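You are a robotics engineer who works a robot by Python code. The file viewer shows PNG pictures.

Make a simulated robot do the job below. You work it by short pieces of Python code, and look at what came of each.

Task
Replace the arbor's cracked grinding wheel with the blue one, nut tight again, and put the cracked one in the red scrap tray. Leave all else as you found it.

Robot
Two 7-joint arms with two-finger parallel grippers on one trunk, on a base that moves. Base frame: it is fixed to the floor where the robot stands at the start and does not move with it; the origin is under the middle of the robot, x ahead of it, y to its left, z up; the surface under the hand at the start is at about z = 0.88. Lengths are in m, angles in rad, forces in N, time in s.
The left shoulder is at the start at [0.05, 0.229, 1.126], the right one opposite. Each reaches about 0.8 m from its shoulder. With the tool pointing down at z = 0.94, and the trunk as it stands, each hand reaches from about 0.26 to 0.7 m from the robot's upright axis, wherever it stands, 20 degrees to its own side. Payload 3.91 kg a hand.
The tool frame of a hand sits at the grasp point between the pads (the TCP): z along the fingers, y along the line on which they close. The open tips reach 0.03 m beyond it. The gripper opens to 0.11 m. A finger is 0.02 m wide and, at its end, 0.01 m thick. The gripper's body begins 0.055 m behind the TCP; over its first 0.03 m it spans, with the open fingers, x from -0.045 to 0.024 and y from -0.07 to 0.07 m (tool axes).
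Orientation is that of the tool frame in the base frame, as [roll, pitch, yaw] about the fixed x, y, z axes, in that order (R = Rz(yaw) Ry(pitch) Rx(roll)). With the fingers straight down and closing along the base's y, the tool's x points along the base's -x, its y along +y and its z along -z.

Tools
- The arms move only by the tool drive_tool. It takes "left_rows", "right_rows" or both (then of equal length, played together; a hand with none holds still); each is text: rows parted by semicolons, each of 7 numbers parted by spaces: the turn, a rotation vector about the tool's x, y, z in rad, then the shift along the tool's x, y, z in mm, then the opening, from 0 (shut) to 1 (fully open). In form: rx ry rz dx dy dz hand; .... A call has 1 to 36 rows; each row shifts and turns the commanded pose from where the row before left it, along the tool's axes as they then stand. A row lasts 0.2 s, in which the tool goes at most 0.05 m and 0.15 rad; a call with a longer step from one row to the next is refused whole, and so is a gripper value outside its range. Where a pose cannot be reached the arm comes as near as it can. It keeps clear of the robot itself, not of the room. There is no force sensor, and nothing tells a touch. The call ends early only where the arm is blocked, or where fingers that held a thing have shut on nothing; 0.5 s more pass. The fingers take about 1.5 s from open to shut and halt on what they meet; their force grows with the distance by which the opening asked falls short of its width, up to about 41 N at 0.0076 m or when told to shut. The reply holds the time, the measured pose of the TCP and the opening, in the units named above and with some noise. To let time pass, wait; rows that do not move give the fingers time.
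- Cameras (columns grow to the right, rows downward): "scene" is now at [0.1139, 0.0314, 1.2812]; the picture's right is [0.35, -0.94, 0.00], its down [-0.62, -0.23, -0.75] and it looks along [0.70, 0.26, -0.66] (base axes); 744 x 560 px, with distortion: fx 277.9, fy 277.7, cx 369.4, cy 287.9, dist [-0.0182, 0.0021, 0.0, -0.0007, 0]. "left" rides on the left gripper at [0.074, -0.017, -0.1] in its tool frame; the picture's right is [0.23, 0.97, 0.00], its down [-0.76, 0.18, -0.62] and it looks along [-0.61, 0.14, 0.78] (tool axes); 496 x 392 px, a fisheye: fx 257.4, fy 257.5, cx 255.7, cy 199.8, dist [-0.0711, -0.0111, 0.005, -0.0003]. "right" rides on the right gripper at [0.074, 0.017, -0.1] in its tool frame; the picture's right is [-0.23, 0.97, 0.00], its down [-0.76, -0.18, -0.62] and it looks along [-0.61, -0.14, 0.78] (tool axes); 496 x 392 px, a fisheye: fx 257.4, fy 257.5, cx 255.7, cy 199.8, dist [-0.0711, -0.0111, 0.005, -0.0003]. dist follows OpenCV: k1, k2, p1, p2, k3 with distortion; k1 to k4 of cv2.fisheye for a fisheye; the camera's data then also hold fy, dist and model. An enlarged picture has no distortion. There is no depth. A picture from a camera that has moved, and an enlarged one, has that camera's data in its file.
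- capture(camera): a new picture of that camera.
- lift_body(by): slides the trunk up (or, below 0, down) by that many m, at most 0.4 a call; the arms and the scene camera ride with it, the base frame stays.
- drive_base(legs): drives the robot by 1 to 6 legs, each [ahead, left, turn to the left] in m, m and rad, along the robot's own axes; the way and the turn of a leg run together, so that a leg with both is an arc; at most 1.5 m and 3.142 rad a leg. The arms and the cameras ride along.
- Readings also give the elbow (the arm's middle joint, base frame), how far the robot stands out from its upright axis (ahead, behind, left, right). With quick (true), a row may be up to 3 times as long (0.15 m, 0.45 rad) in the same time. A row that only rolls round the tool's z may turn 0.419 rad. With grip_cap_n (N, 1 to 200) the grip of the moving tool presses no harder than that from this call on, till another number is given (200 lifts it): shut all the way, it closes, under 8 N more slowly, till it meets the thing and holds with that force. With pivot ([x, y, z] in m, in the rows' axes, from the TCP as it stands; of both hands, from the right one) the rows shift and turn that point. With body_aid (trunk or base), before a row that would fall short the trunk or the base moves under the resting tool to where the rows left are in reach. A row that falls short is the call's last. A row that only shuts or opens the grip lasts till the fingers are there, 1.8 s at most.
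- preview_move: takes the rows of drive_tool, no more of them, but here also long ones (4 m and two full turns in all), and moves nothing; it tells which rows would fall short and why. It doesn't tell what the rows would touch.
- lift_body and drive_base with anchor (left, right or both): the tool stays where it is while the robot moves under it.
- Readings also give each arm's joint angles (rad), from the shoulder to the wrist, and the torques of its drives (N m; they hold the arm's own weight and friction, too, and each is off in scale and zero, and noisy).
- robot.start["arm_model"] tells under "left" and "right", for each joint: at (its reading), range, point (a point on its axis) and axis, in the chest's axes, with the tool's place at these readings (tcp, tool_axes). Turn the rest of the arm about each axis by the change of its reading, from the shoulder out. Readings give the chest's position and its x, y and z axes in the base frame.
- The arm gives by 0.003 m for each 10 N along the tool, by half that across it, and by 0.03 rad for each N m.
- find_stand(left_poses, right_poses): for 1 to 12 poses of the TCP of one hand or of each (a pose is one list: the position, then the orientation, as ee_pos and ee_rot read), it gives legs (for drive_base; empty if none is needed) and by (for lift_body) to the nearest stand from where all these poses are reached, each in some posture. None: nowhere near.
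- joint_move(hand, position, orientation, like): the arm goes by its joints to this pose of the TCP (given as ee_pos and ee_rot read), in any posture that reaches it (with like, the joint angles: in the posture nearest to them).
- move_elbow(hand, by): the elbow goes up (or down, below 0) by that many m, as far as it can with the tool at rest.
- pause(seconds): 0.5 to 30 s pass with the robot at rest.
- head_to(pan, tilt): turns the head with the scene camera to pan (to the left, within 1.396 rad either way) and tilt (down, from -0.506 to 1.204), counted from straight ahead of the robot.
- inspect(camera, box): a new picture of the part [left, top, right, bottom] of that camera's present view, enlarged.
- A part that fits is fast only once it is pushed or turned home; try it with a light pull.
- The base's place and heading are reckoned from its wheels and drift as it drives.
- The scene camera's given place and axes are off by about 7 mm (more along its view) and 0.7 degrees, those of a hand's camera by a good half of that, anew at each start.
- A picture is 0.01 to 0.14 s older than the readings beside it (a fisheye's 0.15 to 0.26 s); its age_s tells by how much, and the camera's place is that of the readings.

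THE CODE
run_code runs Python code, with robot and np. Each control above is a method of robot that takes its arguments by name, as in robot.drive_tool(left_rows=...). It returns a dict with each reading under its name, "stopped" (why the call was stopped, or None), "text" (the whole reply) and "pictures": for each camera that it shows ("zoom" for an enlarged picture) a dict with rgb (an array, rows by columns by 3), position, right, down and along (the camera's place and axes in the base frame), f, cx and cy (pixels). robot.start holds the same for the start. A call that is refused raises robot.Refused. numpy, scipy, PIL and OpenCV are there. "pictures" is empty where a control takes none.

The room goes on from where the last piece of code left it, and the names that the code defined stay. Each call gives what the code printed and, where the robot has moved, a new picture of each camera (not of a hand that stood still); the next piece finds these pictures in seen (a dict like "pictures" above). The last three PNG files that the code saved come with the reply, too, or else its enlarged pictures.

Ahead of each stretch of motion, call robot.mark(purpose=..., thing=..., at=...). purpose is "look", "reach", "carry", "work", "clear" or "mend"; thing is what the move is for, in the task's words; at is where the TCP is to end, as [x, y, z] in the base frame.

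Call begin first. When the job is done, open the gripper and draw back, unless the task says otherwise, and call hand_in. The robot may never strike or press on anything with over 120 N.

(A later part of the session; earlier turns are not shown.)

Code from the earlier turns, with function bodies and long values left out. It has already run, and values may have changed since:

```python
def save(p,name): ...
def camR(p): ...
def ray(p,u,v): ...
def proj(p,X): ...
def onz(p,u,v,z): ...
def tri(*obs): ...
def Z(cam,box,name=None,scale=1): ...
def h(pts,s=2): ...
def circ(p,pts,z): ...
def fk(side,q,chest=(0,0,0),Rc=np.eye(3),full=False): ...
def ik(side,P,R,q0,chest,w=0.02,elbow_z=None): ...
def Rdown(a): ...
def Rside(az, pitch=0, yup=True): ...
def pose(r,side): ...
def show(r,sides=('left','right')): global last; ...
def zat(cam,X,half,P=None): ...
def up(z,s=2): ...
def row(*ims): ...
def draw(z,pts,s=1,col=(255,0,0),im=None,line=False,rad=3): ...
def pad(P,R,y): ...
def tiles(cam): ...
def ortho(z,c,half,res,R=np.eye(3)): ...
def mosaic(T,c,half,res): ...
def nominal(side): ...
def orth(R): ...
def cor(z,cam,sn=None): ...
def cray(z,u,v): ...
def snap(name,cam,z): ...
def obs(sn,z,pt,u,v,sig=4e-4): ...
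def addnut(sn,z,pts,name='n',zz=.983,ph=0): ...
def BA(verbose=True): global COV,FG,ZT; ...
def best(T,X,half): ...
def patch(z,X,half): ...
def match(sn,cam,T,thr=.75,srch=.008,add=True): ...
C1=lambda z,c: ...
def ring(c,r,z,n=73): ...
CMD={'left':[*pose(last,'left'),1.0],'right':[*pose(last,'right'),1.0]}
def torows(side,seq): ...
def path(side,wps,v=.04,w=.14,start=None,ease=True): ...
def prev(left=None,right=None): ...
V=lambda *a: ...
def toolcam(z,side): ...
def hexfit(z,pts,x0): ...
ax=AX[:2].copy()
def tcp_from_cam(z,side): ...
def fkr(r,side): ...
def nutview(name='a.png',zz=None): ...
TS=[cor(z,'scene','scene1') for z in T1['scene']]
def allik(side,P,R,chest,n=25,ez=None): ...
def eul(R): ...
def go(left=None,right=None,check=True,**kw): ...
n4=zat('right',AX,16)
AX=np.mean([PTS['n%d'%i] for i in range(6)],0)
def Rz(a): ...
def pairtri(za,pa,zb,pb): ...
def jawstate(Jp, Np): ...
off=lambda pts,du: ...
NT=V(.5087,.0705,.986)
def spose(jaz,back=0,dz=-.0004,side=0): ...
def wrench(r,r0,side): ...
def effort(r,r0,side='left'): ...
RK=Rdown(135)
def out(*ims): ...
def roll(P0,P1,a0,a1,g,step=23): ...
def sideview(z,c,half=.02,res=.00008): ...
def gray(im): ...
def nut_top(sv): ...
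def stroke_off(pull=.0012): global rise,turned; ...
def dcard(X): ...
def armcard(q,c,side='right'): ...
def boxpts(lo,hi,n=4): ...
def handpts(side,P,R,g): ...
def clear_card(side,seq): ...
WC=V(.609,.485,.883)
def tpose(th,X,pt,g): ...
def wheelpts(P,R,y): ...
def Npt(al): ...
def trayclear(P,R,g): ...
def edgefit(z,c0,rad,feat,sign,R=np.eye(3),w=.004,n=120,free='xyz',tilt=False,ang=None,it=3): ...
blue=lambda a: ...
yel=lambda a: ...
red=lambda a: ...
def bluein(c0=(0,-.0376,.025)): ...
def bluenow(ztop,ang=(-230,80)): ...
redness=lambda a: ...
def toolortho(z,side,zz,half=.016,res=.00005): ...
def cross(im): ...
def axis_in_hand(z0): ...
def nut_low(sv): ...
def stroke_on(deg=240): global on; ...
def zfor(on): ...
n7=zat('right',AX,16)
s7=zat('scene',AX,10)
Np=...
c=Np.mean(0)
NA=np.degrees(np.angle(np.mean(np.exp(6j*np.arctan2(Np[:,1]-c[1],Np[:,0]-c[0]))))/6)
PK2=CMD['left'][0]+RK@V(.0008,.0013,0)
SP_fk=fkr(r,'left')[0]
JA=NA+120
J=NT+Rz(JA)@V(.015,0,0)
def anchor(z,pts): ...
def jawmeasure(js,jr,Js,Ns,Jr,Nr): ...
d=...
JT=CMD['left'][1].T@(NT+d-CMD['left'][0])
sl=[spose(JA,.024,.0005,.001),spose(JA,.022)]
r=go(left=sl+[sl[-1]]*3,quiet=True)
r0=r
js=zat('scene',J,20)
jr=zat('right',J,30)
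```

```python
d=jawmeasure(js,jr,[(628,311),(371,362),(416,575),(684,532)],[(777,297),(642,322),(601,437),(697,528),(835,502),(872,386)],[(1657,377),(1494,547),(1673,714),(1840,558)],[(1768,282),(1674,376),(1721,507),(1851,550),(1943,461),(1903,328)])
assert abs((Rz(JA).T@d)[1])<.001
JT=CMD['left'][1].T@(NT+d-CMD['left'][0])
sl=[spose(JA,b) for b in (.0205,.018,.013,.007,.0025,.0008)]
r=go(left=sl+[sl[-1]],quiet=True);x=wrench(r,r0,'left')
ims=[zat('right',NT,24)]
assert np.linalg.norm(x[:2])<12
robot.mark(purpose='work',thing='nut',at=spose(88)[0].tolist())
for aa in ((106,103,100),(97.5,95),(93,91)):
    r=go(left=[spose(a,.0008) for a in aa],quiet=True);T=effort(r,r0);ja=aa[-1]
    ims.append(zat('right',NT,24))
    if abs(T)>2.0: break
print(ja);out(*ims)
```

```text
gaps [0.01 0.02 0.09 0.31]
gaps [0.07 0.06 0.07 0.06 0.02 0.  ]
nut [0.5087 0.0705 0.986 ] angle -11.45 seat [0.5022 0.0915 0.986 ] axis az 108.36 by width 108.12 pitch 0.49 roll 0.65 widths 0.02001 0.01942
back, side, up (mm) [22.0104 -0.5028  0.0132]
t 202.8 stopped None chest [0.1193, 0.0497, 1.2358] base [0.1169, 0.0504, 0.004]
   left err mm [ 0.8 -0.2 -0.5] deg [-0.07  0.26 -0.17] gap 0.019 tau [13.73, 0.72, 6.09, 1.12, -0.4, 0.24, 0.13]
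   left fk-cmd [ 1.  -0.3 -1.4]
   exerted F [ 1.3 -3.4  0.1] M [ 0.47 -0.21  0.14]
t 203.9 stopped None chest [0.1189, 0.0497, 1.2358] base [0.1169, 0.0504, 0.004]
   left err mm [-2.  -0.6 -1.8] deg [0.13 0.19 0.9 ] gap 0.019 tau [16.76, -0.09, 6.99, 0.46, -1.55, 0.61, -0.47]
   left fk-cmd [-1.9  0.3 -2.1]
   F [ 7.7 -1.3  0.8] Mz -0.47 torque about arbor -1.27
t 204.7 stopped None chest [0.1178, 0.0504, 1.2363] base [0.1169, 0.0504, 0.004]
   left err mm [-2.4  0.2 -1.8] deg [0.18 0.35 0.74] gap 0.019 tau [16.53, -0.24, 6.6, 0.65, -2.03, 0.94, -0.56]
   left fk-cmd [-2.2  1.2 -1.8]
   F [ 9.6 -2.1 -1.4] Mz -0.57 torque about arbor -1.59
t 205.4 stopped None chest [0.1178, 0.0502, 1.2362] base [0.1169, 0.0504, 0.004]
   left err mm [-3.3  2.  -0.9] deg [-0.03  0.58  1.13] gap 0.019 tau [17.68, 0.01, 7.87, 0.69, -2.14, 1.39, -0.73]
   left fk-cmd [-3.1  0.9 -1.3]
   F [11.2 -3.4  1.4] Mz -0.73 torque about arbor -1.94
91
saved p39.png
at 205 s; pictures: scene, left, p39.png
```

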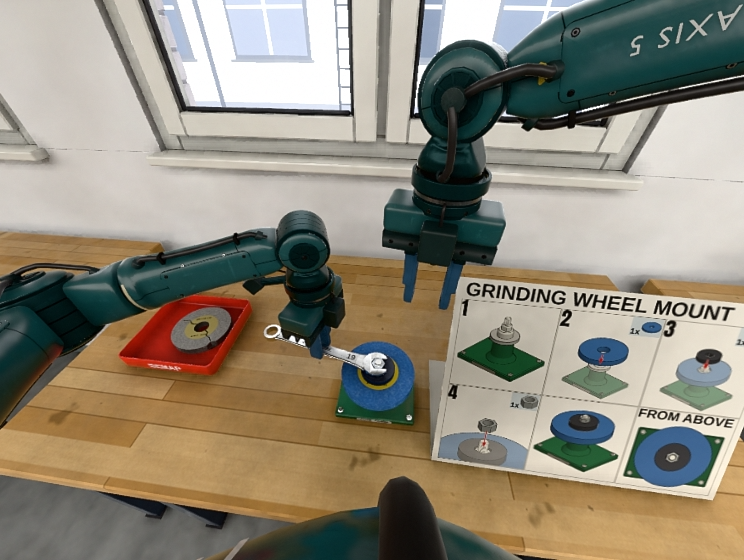

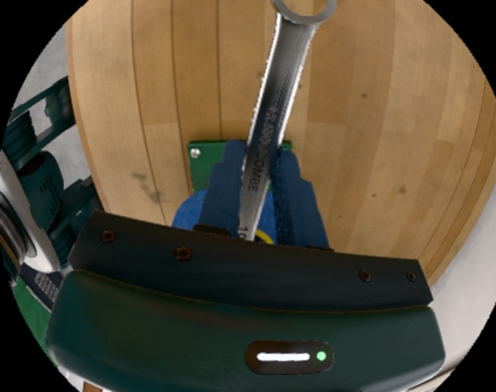

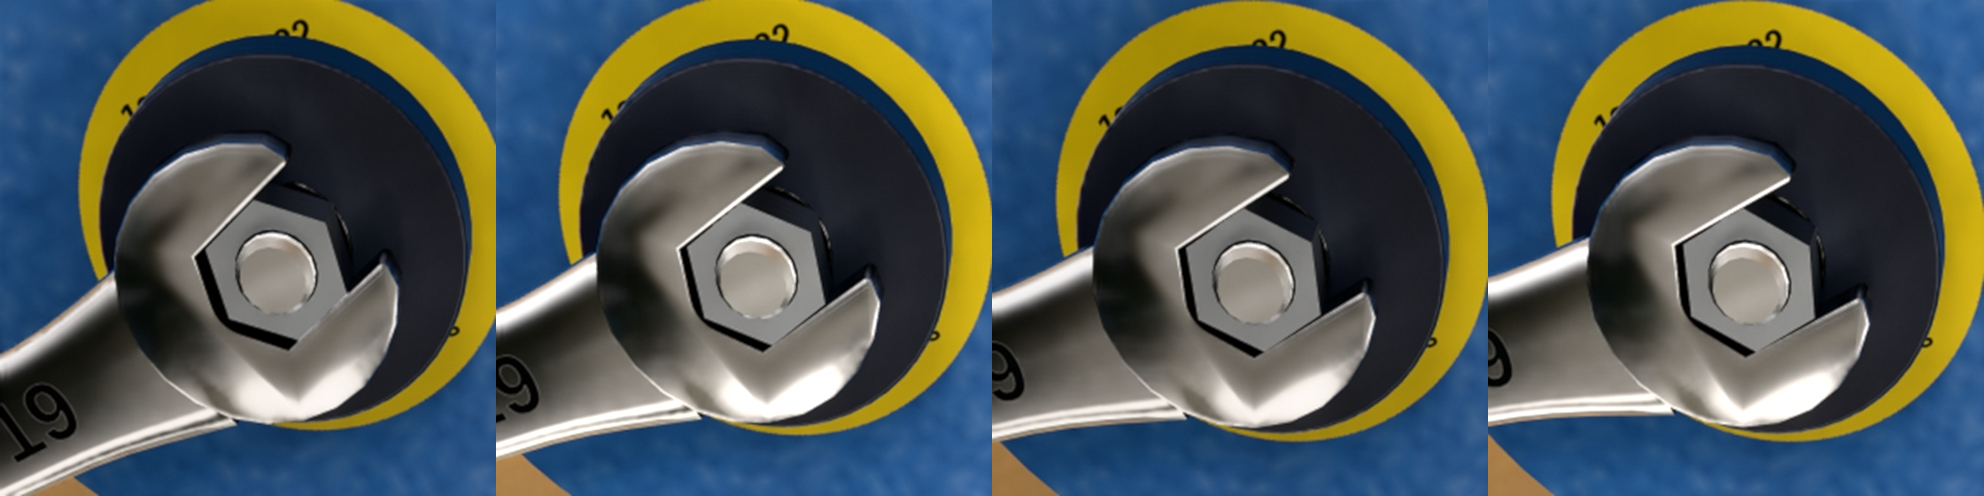

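```python
ims=[]
for a in (89,87,85.5,84):
    r=go(left=[spose(a,.0008)]*2,quiet=True);T=effort(r,r0);ja=a
    ims.append(cross(ortho(cor(zat('scene',NT,12),'scene'),NT,.02,.00008)[0]))
    if abs(T)>2.7: break
print(ja);out(*ims)
```

```text
t 206.0 stopped None chest [0.1178, 0.0505, 1.2362] base [0.117, 0.0504, 0.004]
   left err mm [-3.6 -0.3 -0.6] deg [0.13 0.65 1.07] gap 0.019 tau [18.29, -0.82, 7.56, 0.31, -2.2, 1.17, -0.72]
   left fk-cmd [-3.   1.5 -1.2]
   F [11.3 -2.5  1.1] Mz -0.72 torque about arbor -1.94
t 206.5 stopped None chest [0.1177, 0.0505, 1.2362] base [0.1169, 0.0504, 0.004]
   left err mm [-3.1  0.6 -1.1] deg [0.03 0.63 0.83] gap 0.019 tau [18.27, -0.2, 7.99, 0.37, -2.06, 1.49, -0.65]
   left fk-cmd [-2.9  1.  -1.6]
   F [11.4 -3.6  1.7] Mz -0.65 torque about arbor -1.89
t 207.0 stopped None chest [0.1178, 0.0504, 1.2362] base [0.117, 0.0504, 0.004]
   left err mm [-3.7 -0.1 -1.4] deg [-0.01  0.65  0.84] gap 0.019 tau [18.23, -1.35, 8.01, 0.37, -2.19, 1.54, -0.54]
   left fk-cmd [-2.5  1.4 -1.5]
   F [11.7 -4.1  1.5] Mz -0.54 torque about arbor -1.84
t 207.6 stopped None chest [0.1169, 0.0492, 1.2374] base [0.1169, 0.0504, 0.004]
   left err mm [-5.9  1.8 -1.2] deg [0.07 0.81 1.43] gap 0.0191 tau [19.23, -1.35, 8.38, 0.18, -2.79, 1.69, -1.17]
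   left fk-cmd [-5.5  0.5 -1.1]
   F [15.  -3.6  1.6] Mz -1.17 torque about arbor -2.76
84
saved p40.png
at 208 s; pictures: scene, left
```

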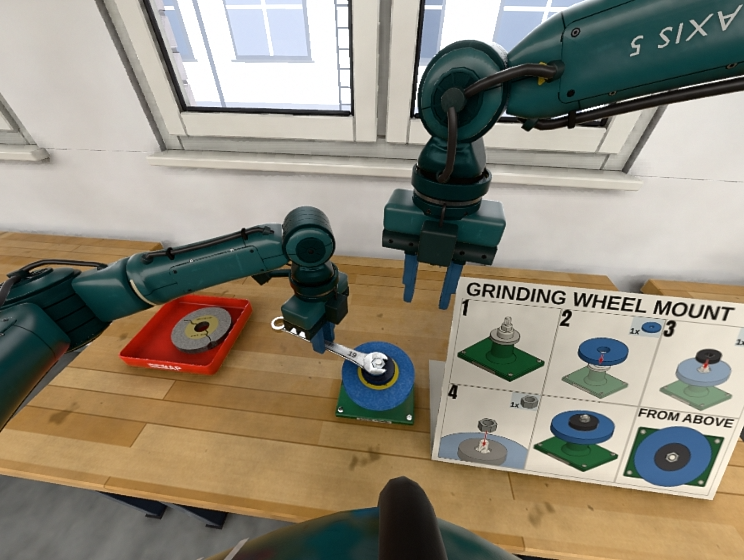

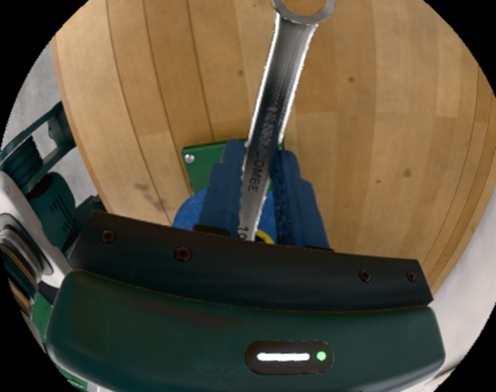

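View /workdir/runs/start0/p40.png

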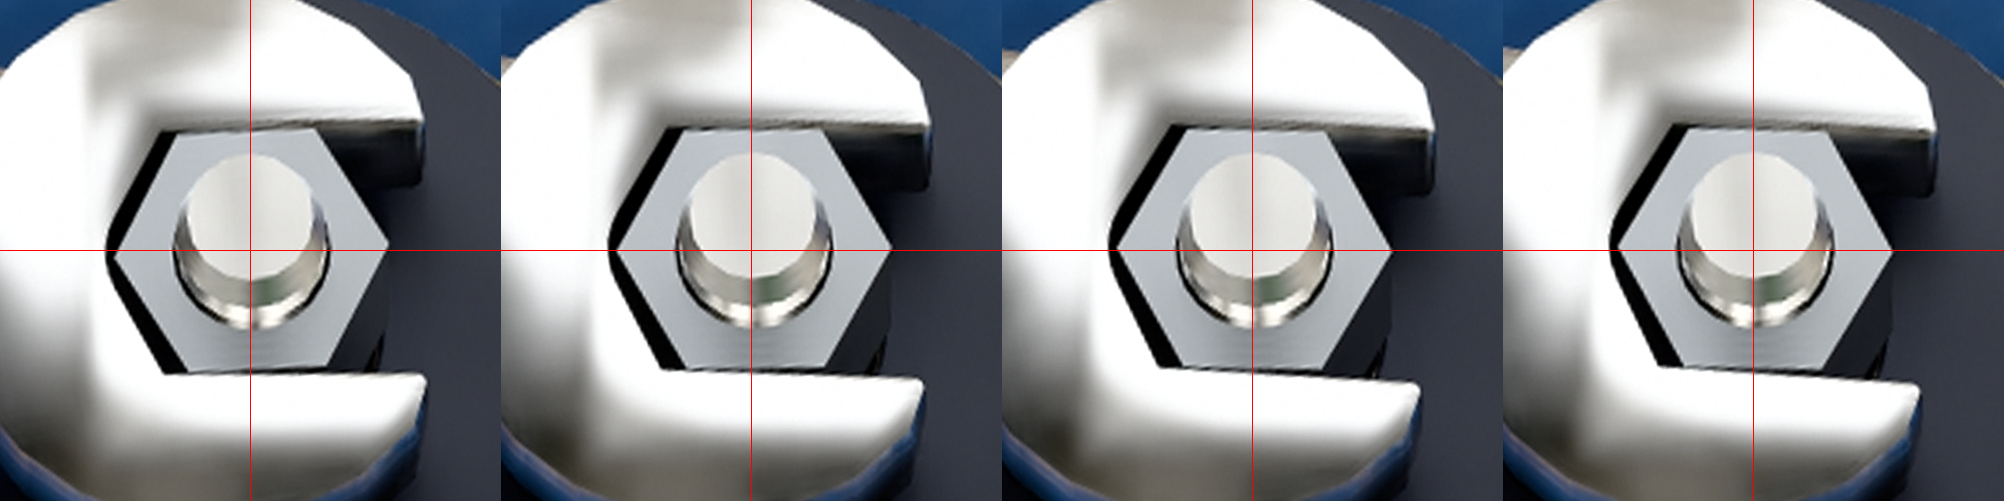

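```python
a=cor(zat('scene',NT,10),'scene');b=cor(zat('right',NT,16),'right')
out(cross(ortho(a,NT,.016,.00005)[0]),cross(ortho(b,NT,.016,.00005)[0]),cross(ortho(cor(n4,'right'),NT,.016,.00005)[0]))
```

```text
saved p41.png
at 208 s; pictures: p41.png
```

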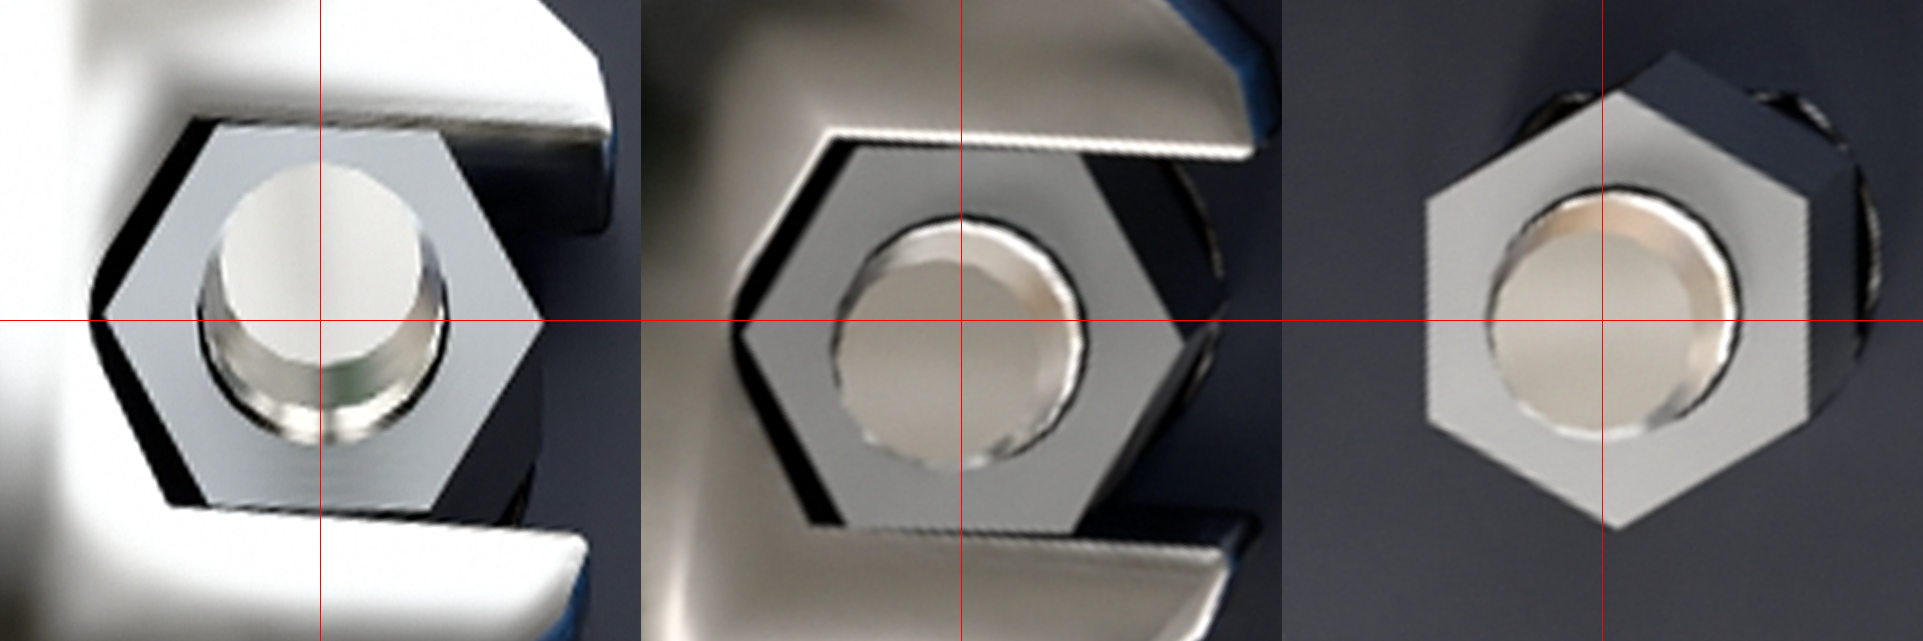

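```python
RB=Rdown(189.9);PBK=V(.814,.1803,0)-RB@JT;PBK[2]=.9134;print(PBK,JT)
robot.mark(purpose='carry',thing='spanner',at=PBK.tolist())
s1=[spose(86.5,.0008),spose(88.6,.0008),spose(88.9,.003),spose(88.9,.013),spose(88.9,.027)]
s2_=path('left',[(V(.565,.215,1.022),Rdown(90),0),(V(.665,.205,1.015),Rdown(150),0),(PBK+[-.004,.004,.06],Rdown(184),0),(PBK+[0,0,.02],RB,0)],start=s1[-1],v=.035)
sl=s1+s2_+[(PBK+[0,0,z],RB,0) for z in (.008,.002,0,0)]
sp=np.array([[x,0,.031] for x in np.linspace(-.12,.115,20)])
print(len(sl),[float(round(min(np.hypot(max(np.linalg.norm(X[:2]-ax)-.0625-.02,0),max(X[2]-.965,0)) for X in P_+sp@R_.T),3)) for P_,R_,g_ in sl[4:]])
prev(left=sl)
```

```text
[0.7122 0.1592 0.9134] [-0.1039  0.0033  0.0258]
26 [0.015, 0.019, 0.024, 0.026, 0.029, 0.048, 0.071, 0.09, 0.105, 0.114, 0.116, 0.111, 0.095, 0.073, 0.053, 0.039, 0.033, 0.031, 0.031, 0.031, 0.031, 0.031]
26 rows: every row is in reach
at 208 s; pictures: scene
```

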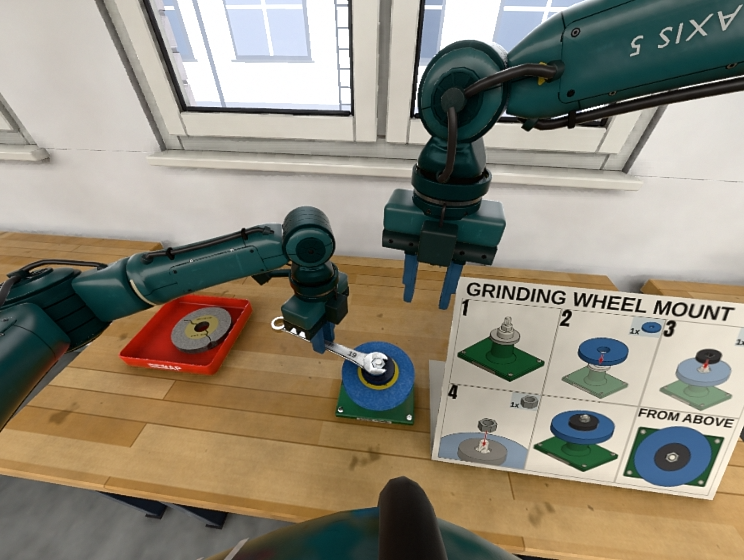

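```python
s1[-1]=spose(88.9,.031,.001)
s2_=path('left',[(V(.56,.222,1.024),Rdown(88),0),(V(.665,.205,1.015),Rdown(150),0),(PBK+[-.004,.004,.06],Rdown(184),0),(PBK+[0,0,.02],RB,0)],start=s1[-1],v=.035)
sl=s1+s2_+[(PBK+[0,0,z],RB,0) for z in (.008,.002,0,0)]
r=go(left=sl);print(fkr(r,'left')[0],SP_fk)
z=cor(zat('scene',[.68,.155,.885],36),'scene')
out(draw(z,[[.6178,.1426,.892],[.814,.1803,.8888]],rad=5),zat('right',[.62,.143,.885],22))
```

```text
t 212.9 stopped None chest [0.1193, 0.0486, 1.2361] base [0.117, 0.0504, 0.004]
left [0.7118, 0.1579, 0.9122] [-3.138, 0.0, -2.972] gap 0.019 elbow [0.4559, 0.3163, 1.1289]
   q [1.189, 0.178, -1.223, 0.845, 1.114, -1.517, 0.78] tau [19.69, 0.14, 4.03, 2.01, -0.14, 0.03, 0.05]
   left err mm [-0.4 -1.3 -1.2] deg [-0.2  -0.04 -0.18] gap 0.019 tau 
   left fk-cmd [ 0.4 -1.8 -0.7]
[0.7125 0.1574 0.9127] [0.5908 0.2673 0.9112]
saved p42.png
at 213 s; pictures: scene, left, p42.png
```

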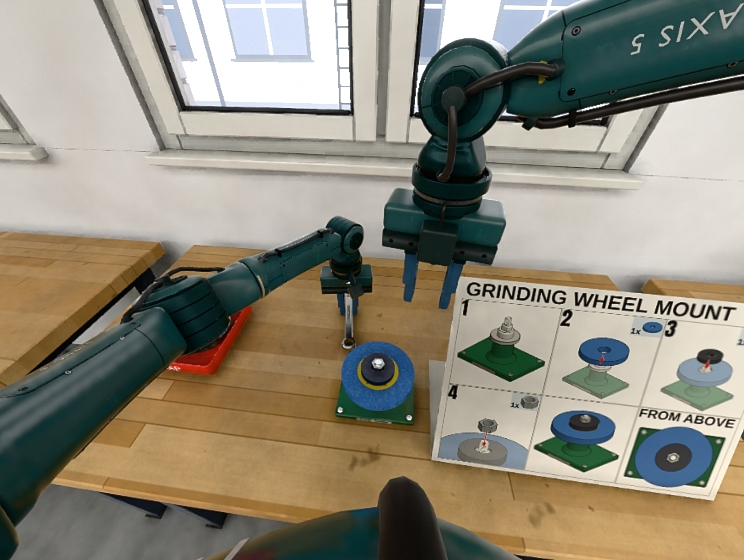

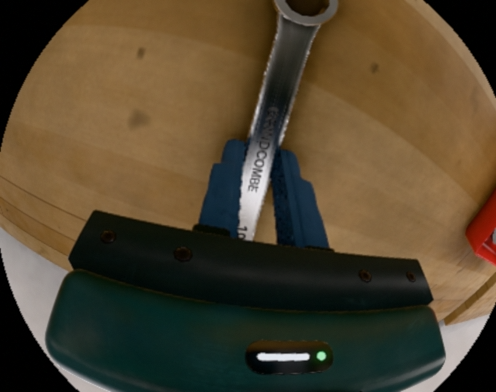

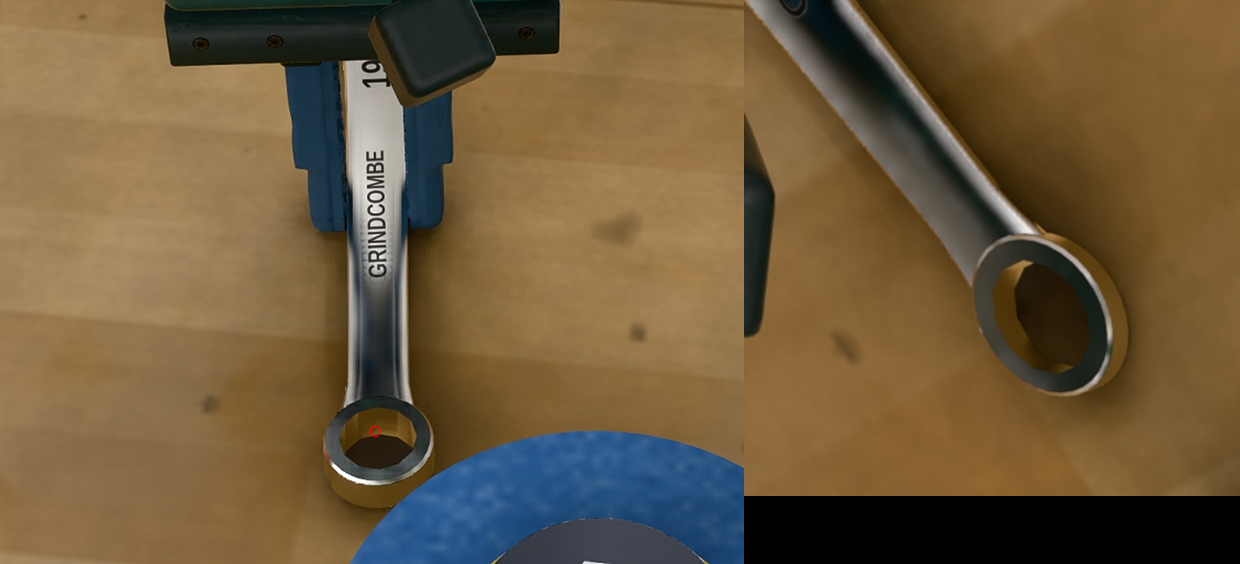

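```python
LE=V(.58,.27,1.14)
robot.mark(purpose='clear',thing='spanner',at=LE.tolist())
Pd=PBK-[0,0,.001]
r=go(left=[(Pd,RB,0),(Pd,RB,.33)],quiet=True)
sl=path('left',[(Pd+[-.003,.002,.05],RB,.4),(LE,RB,1.)],v=.04)
sr=path('right',[(V(.46,0,1.21),CMD['right'][1],1.)],v=.012)
assert clear_card('right',sr)>.025
r=go(left=sl+[sl[-1]]*2,right=sr)
TF=[cor(Z('scene',[x,y,x+200,y+150]),'scene') for x in (60,210,360,510) for y in (220,340)]
a=mosaic(TS,[.62,.22,.88],(.32,.47),.001);b=mosaic(TF,[.62,.22,.88],(.32,.47),.001)
zs=cor(zat('scene',AX-[0,0,.02],42),'scene');zt=cor(zat('scene',WC+[0,0,.02],56),'scene')
im=draw(zt,[[.507,.396,.915],[.693,.396,.915],[.693,.593,.915],[.507,.593,.915],[.507,.396,.915]],line=True,col=(0,255,0))
top=row(a,b);bot=row(zs,im);bot=np.pad(bot,((0,0),(0,top.shape[1]-bot.shape[1]),(0,0)))
out(np.vstack([top,bot]))
```

```text
t 213.5 stopped None chest [0.1192, 0.0486, 1.2361] base [0.117, 0.0504, 0.004]
   left err mm [-0.4 -1.2 -1.8] deg [-0.15 -0.03 -0.07] gap 0.0364 tau [18.78, 0.0, 3.69, 2.09, -0.08, -0.02, 0.05]
   left fk-cmd [ 1.2 -2.  -0.1]
t 215.8 stopped None chest [0.1192, 0.0486, 1.2356] base [0.117, 0.0504, 0.004]
left [0.5808, 0.2694, 1.139] [-3.138, 0.002, -2.97] gap 0.1097 elbow [0.3911, 0.4908, 1.252]
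   q [1.627, 0.824, -1.347, 1.749, 1.656, -1.82, 1.108] tau [15.16, -0.34, 5.56, -0.21, 0.08, -0.11, -0.08]
right [0.4594, 0.0003, 1.207] [-3.141, -0.003, -0.175] gap 0.1097 elbow [0.357, -0.2745, 1.4643]
   q [2.491, 0.367, -2.018, 1.936, -0.771, 1.297, 1.429] tau [8.7, -0.01, 3.89, -4.65, -0.09, -0.07, 0.01]
   left err mm [ 0.8 -0.6 -1. ] deg [-0.18 -0.15 -0.07] gap 0.1097 tau 
   right err mm [-0.6  0.3 -3. ] deg [ 0.   -0.18 -0.03] gap 0.1097 tau 
   left fk-cmd [ 0.7 -0.1 -0.3]
   right fk-cmd [ 1.  -0.4 -1.3]
saved p43.png
at 216 s; pictures: scene, right, left, p43.png
```

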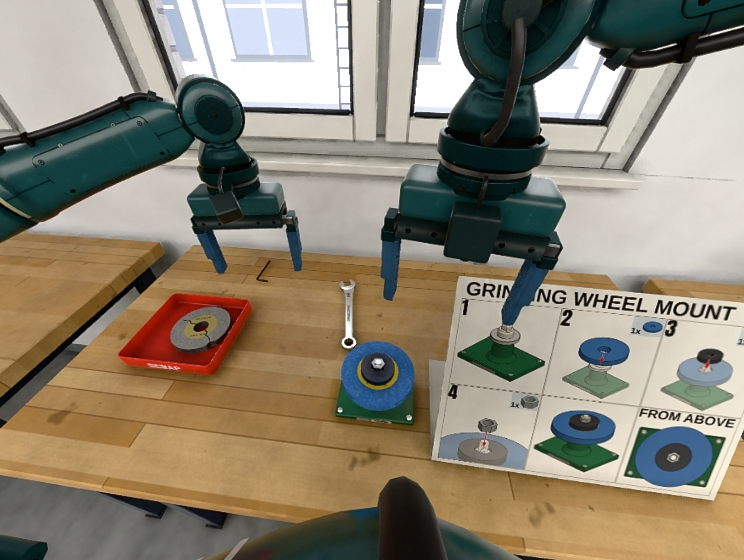

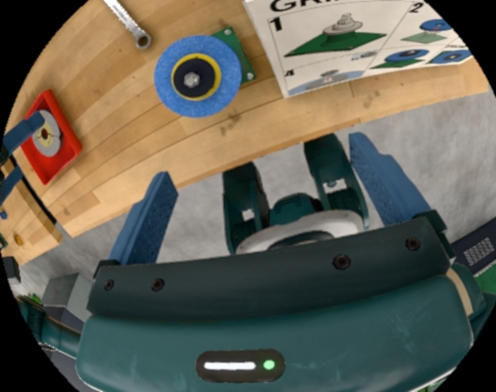

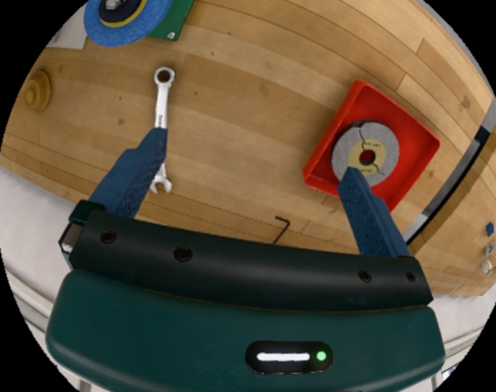

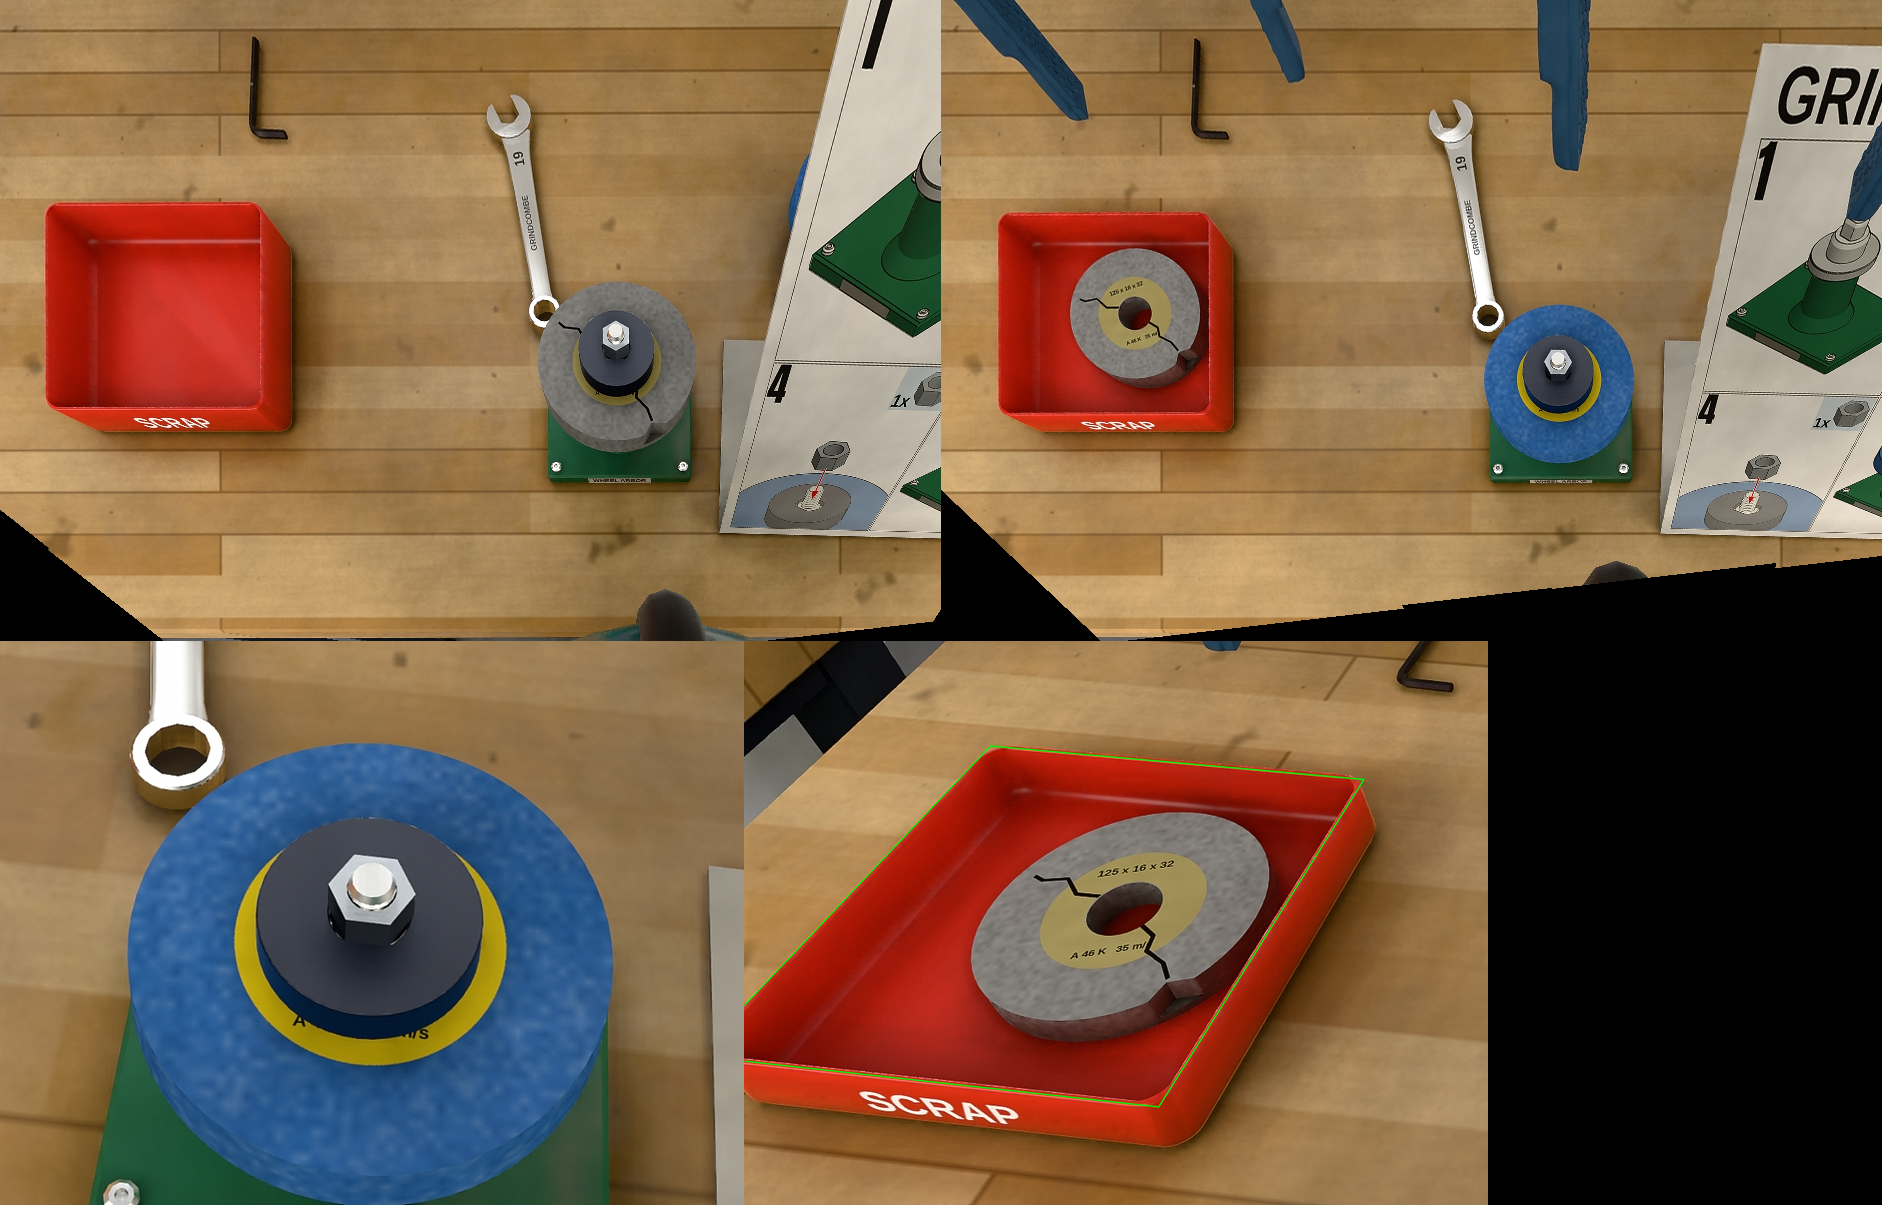

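View /workdir/runs/start0/p43.png

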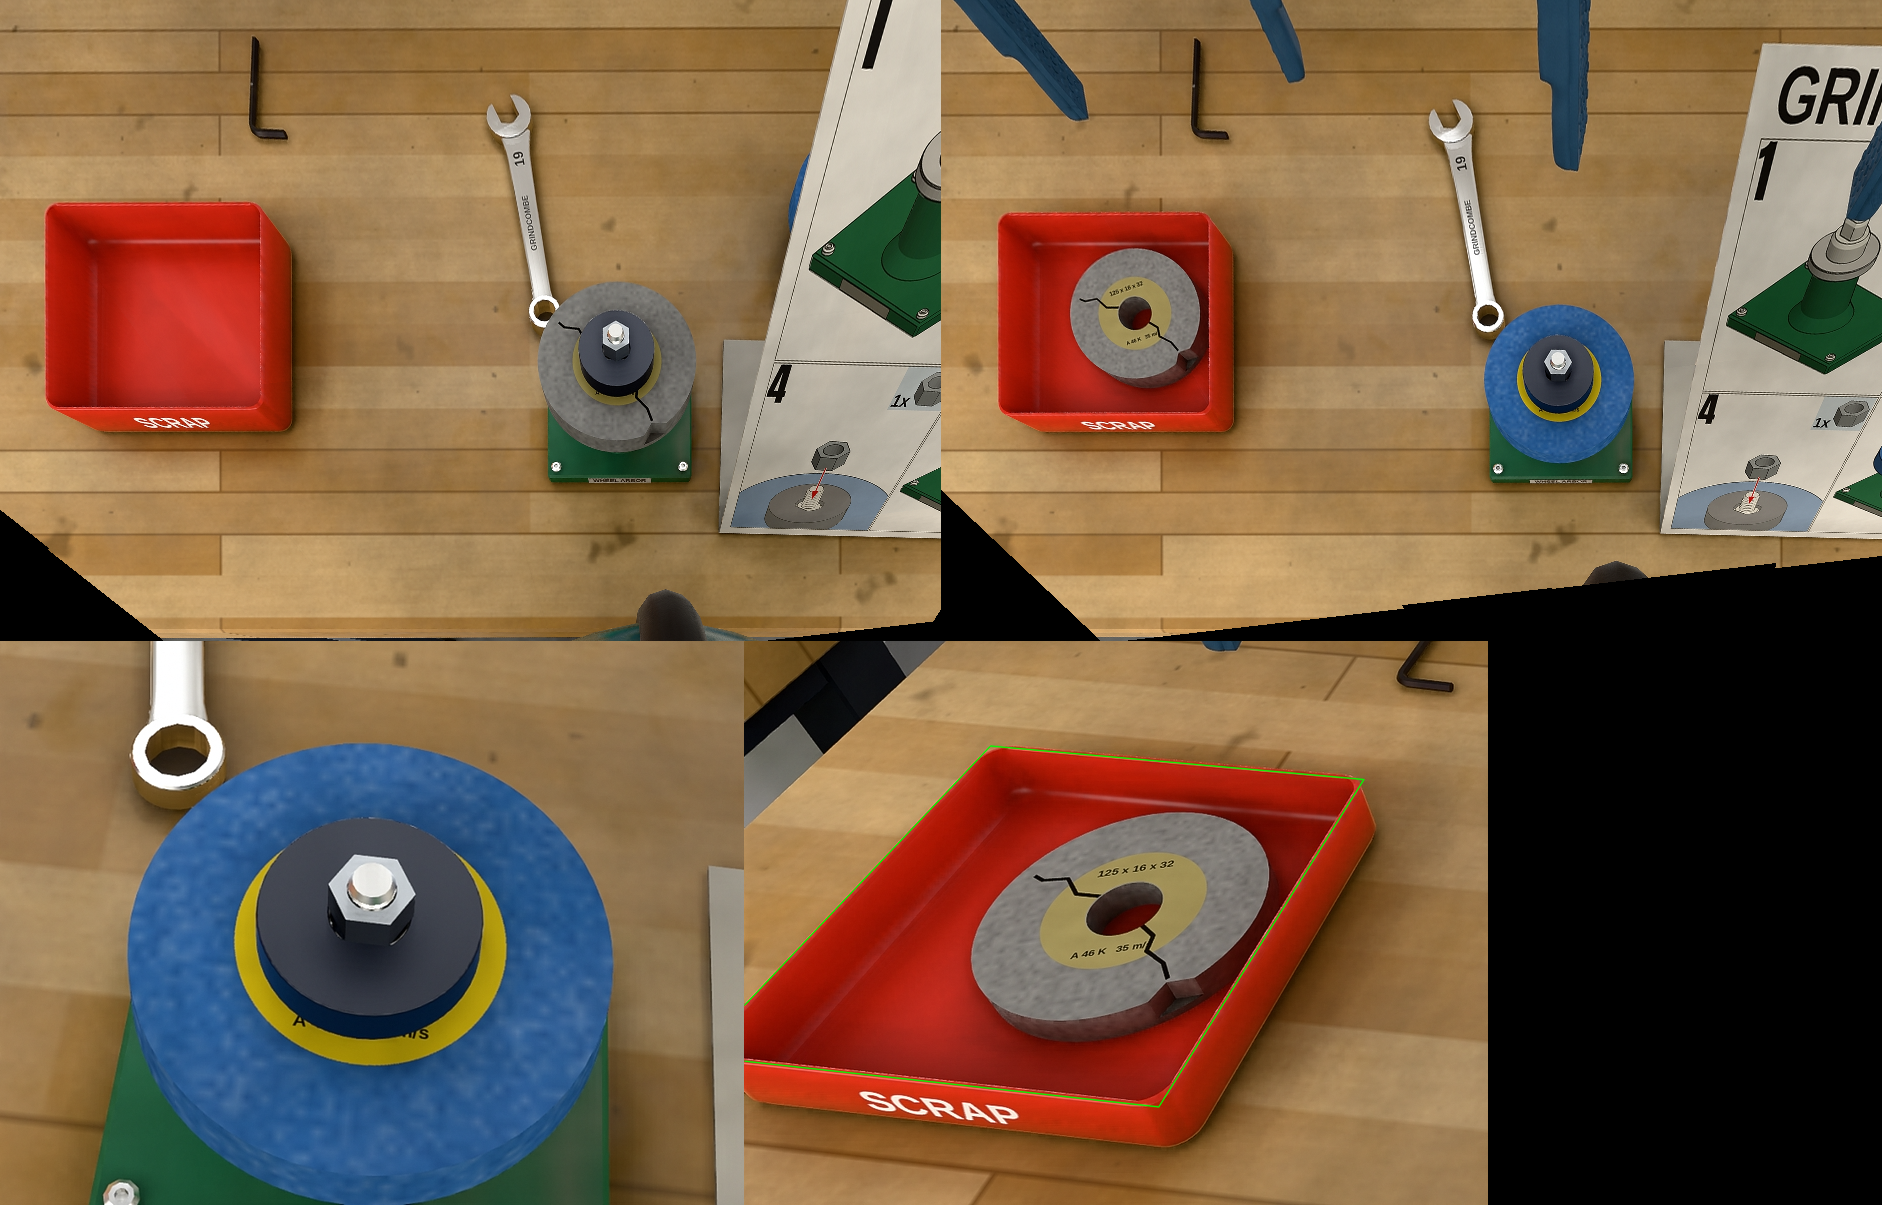

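Request:
hand_in()

```text
Handed in.
```

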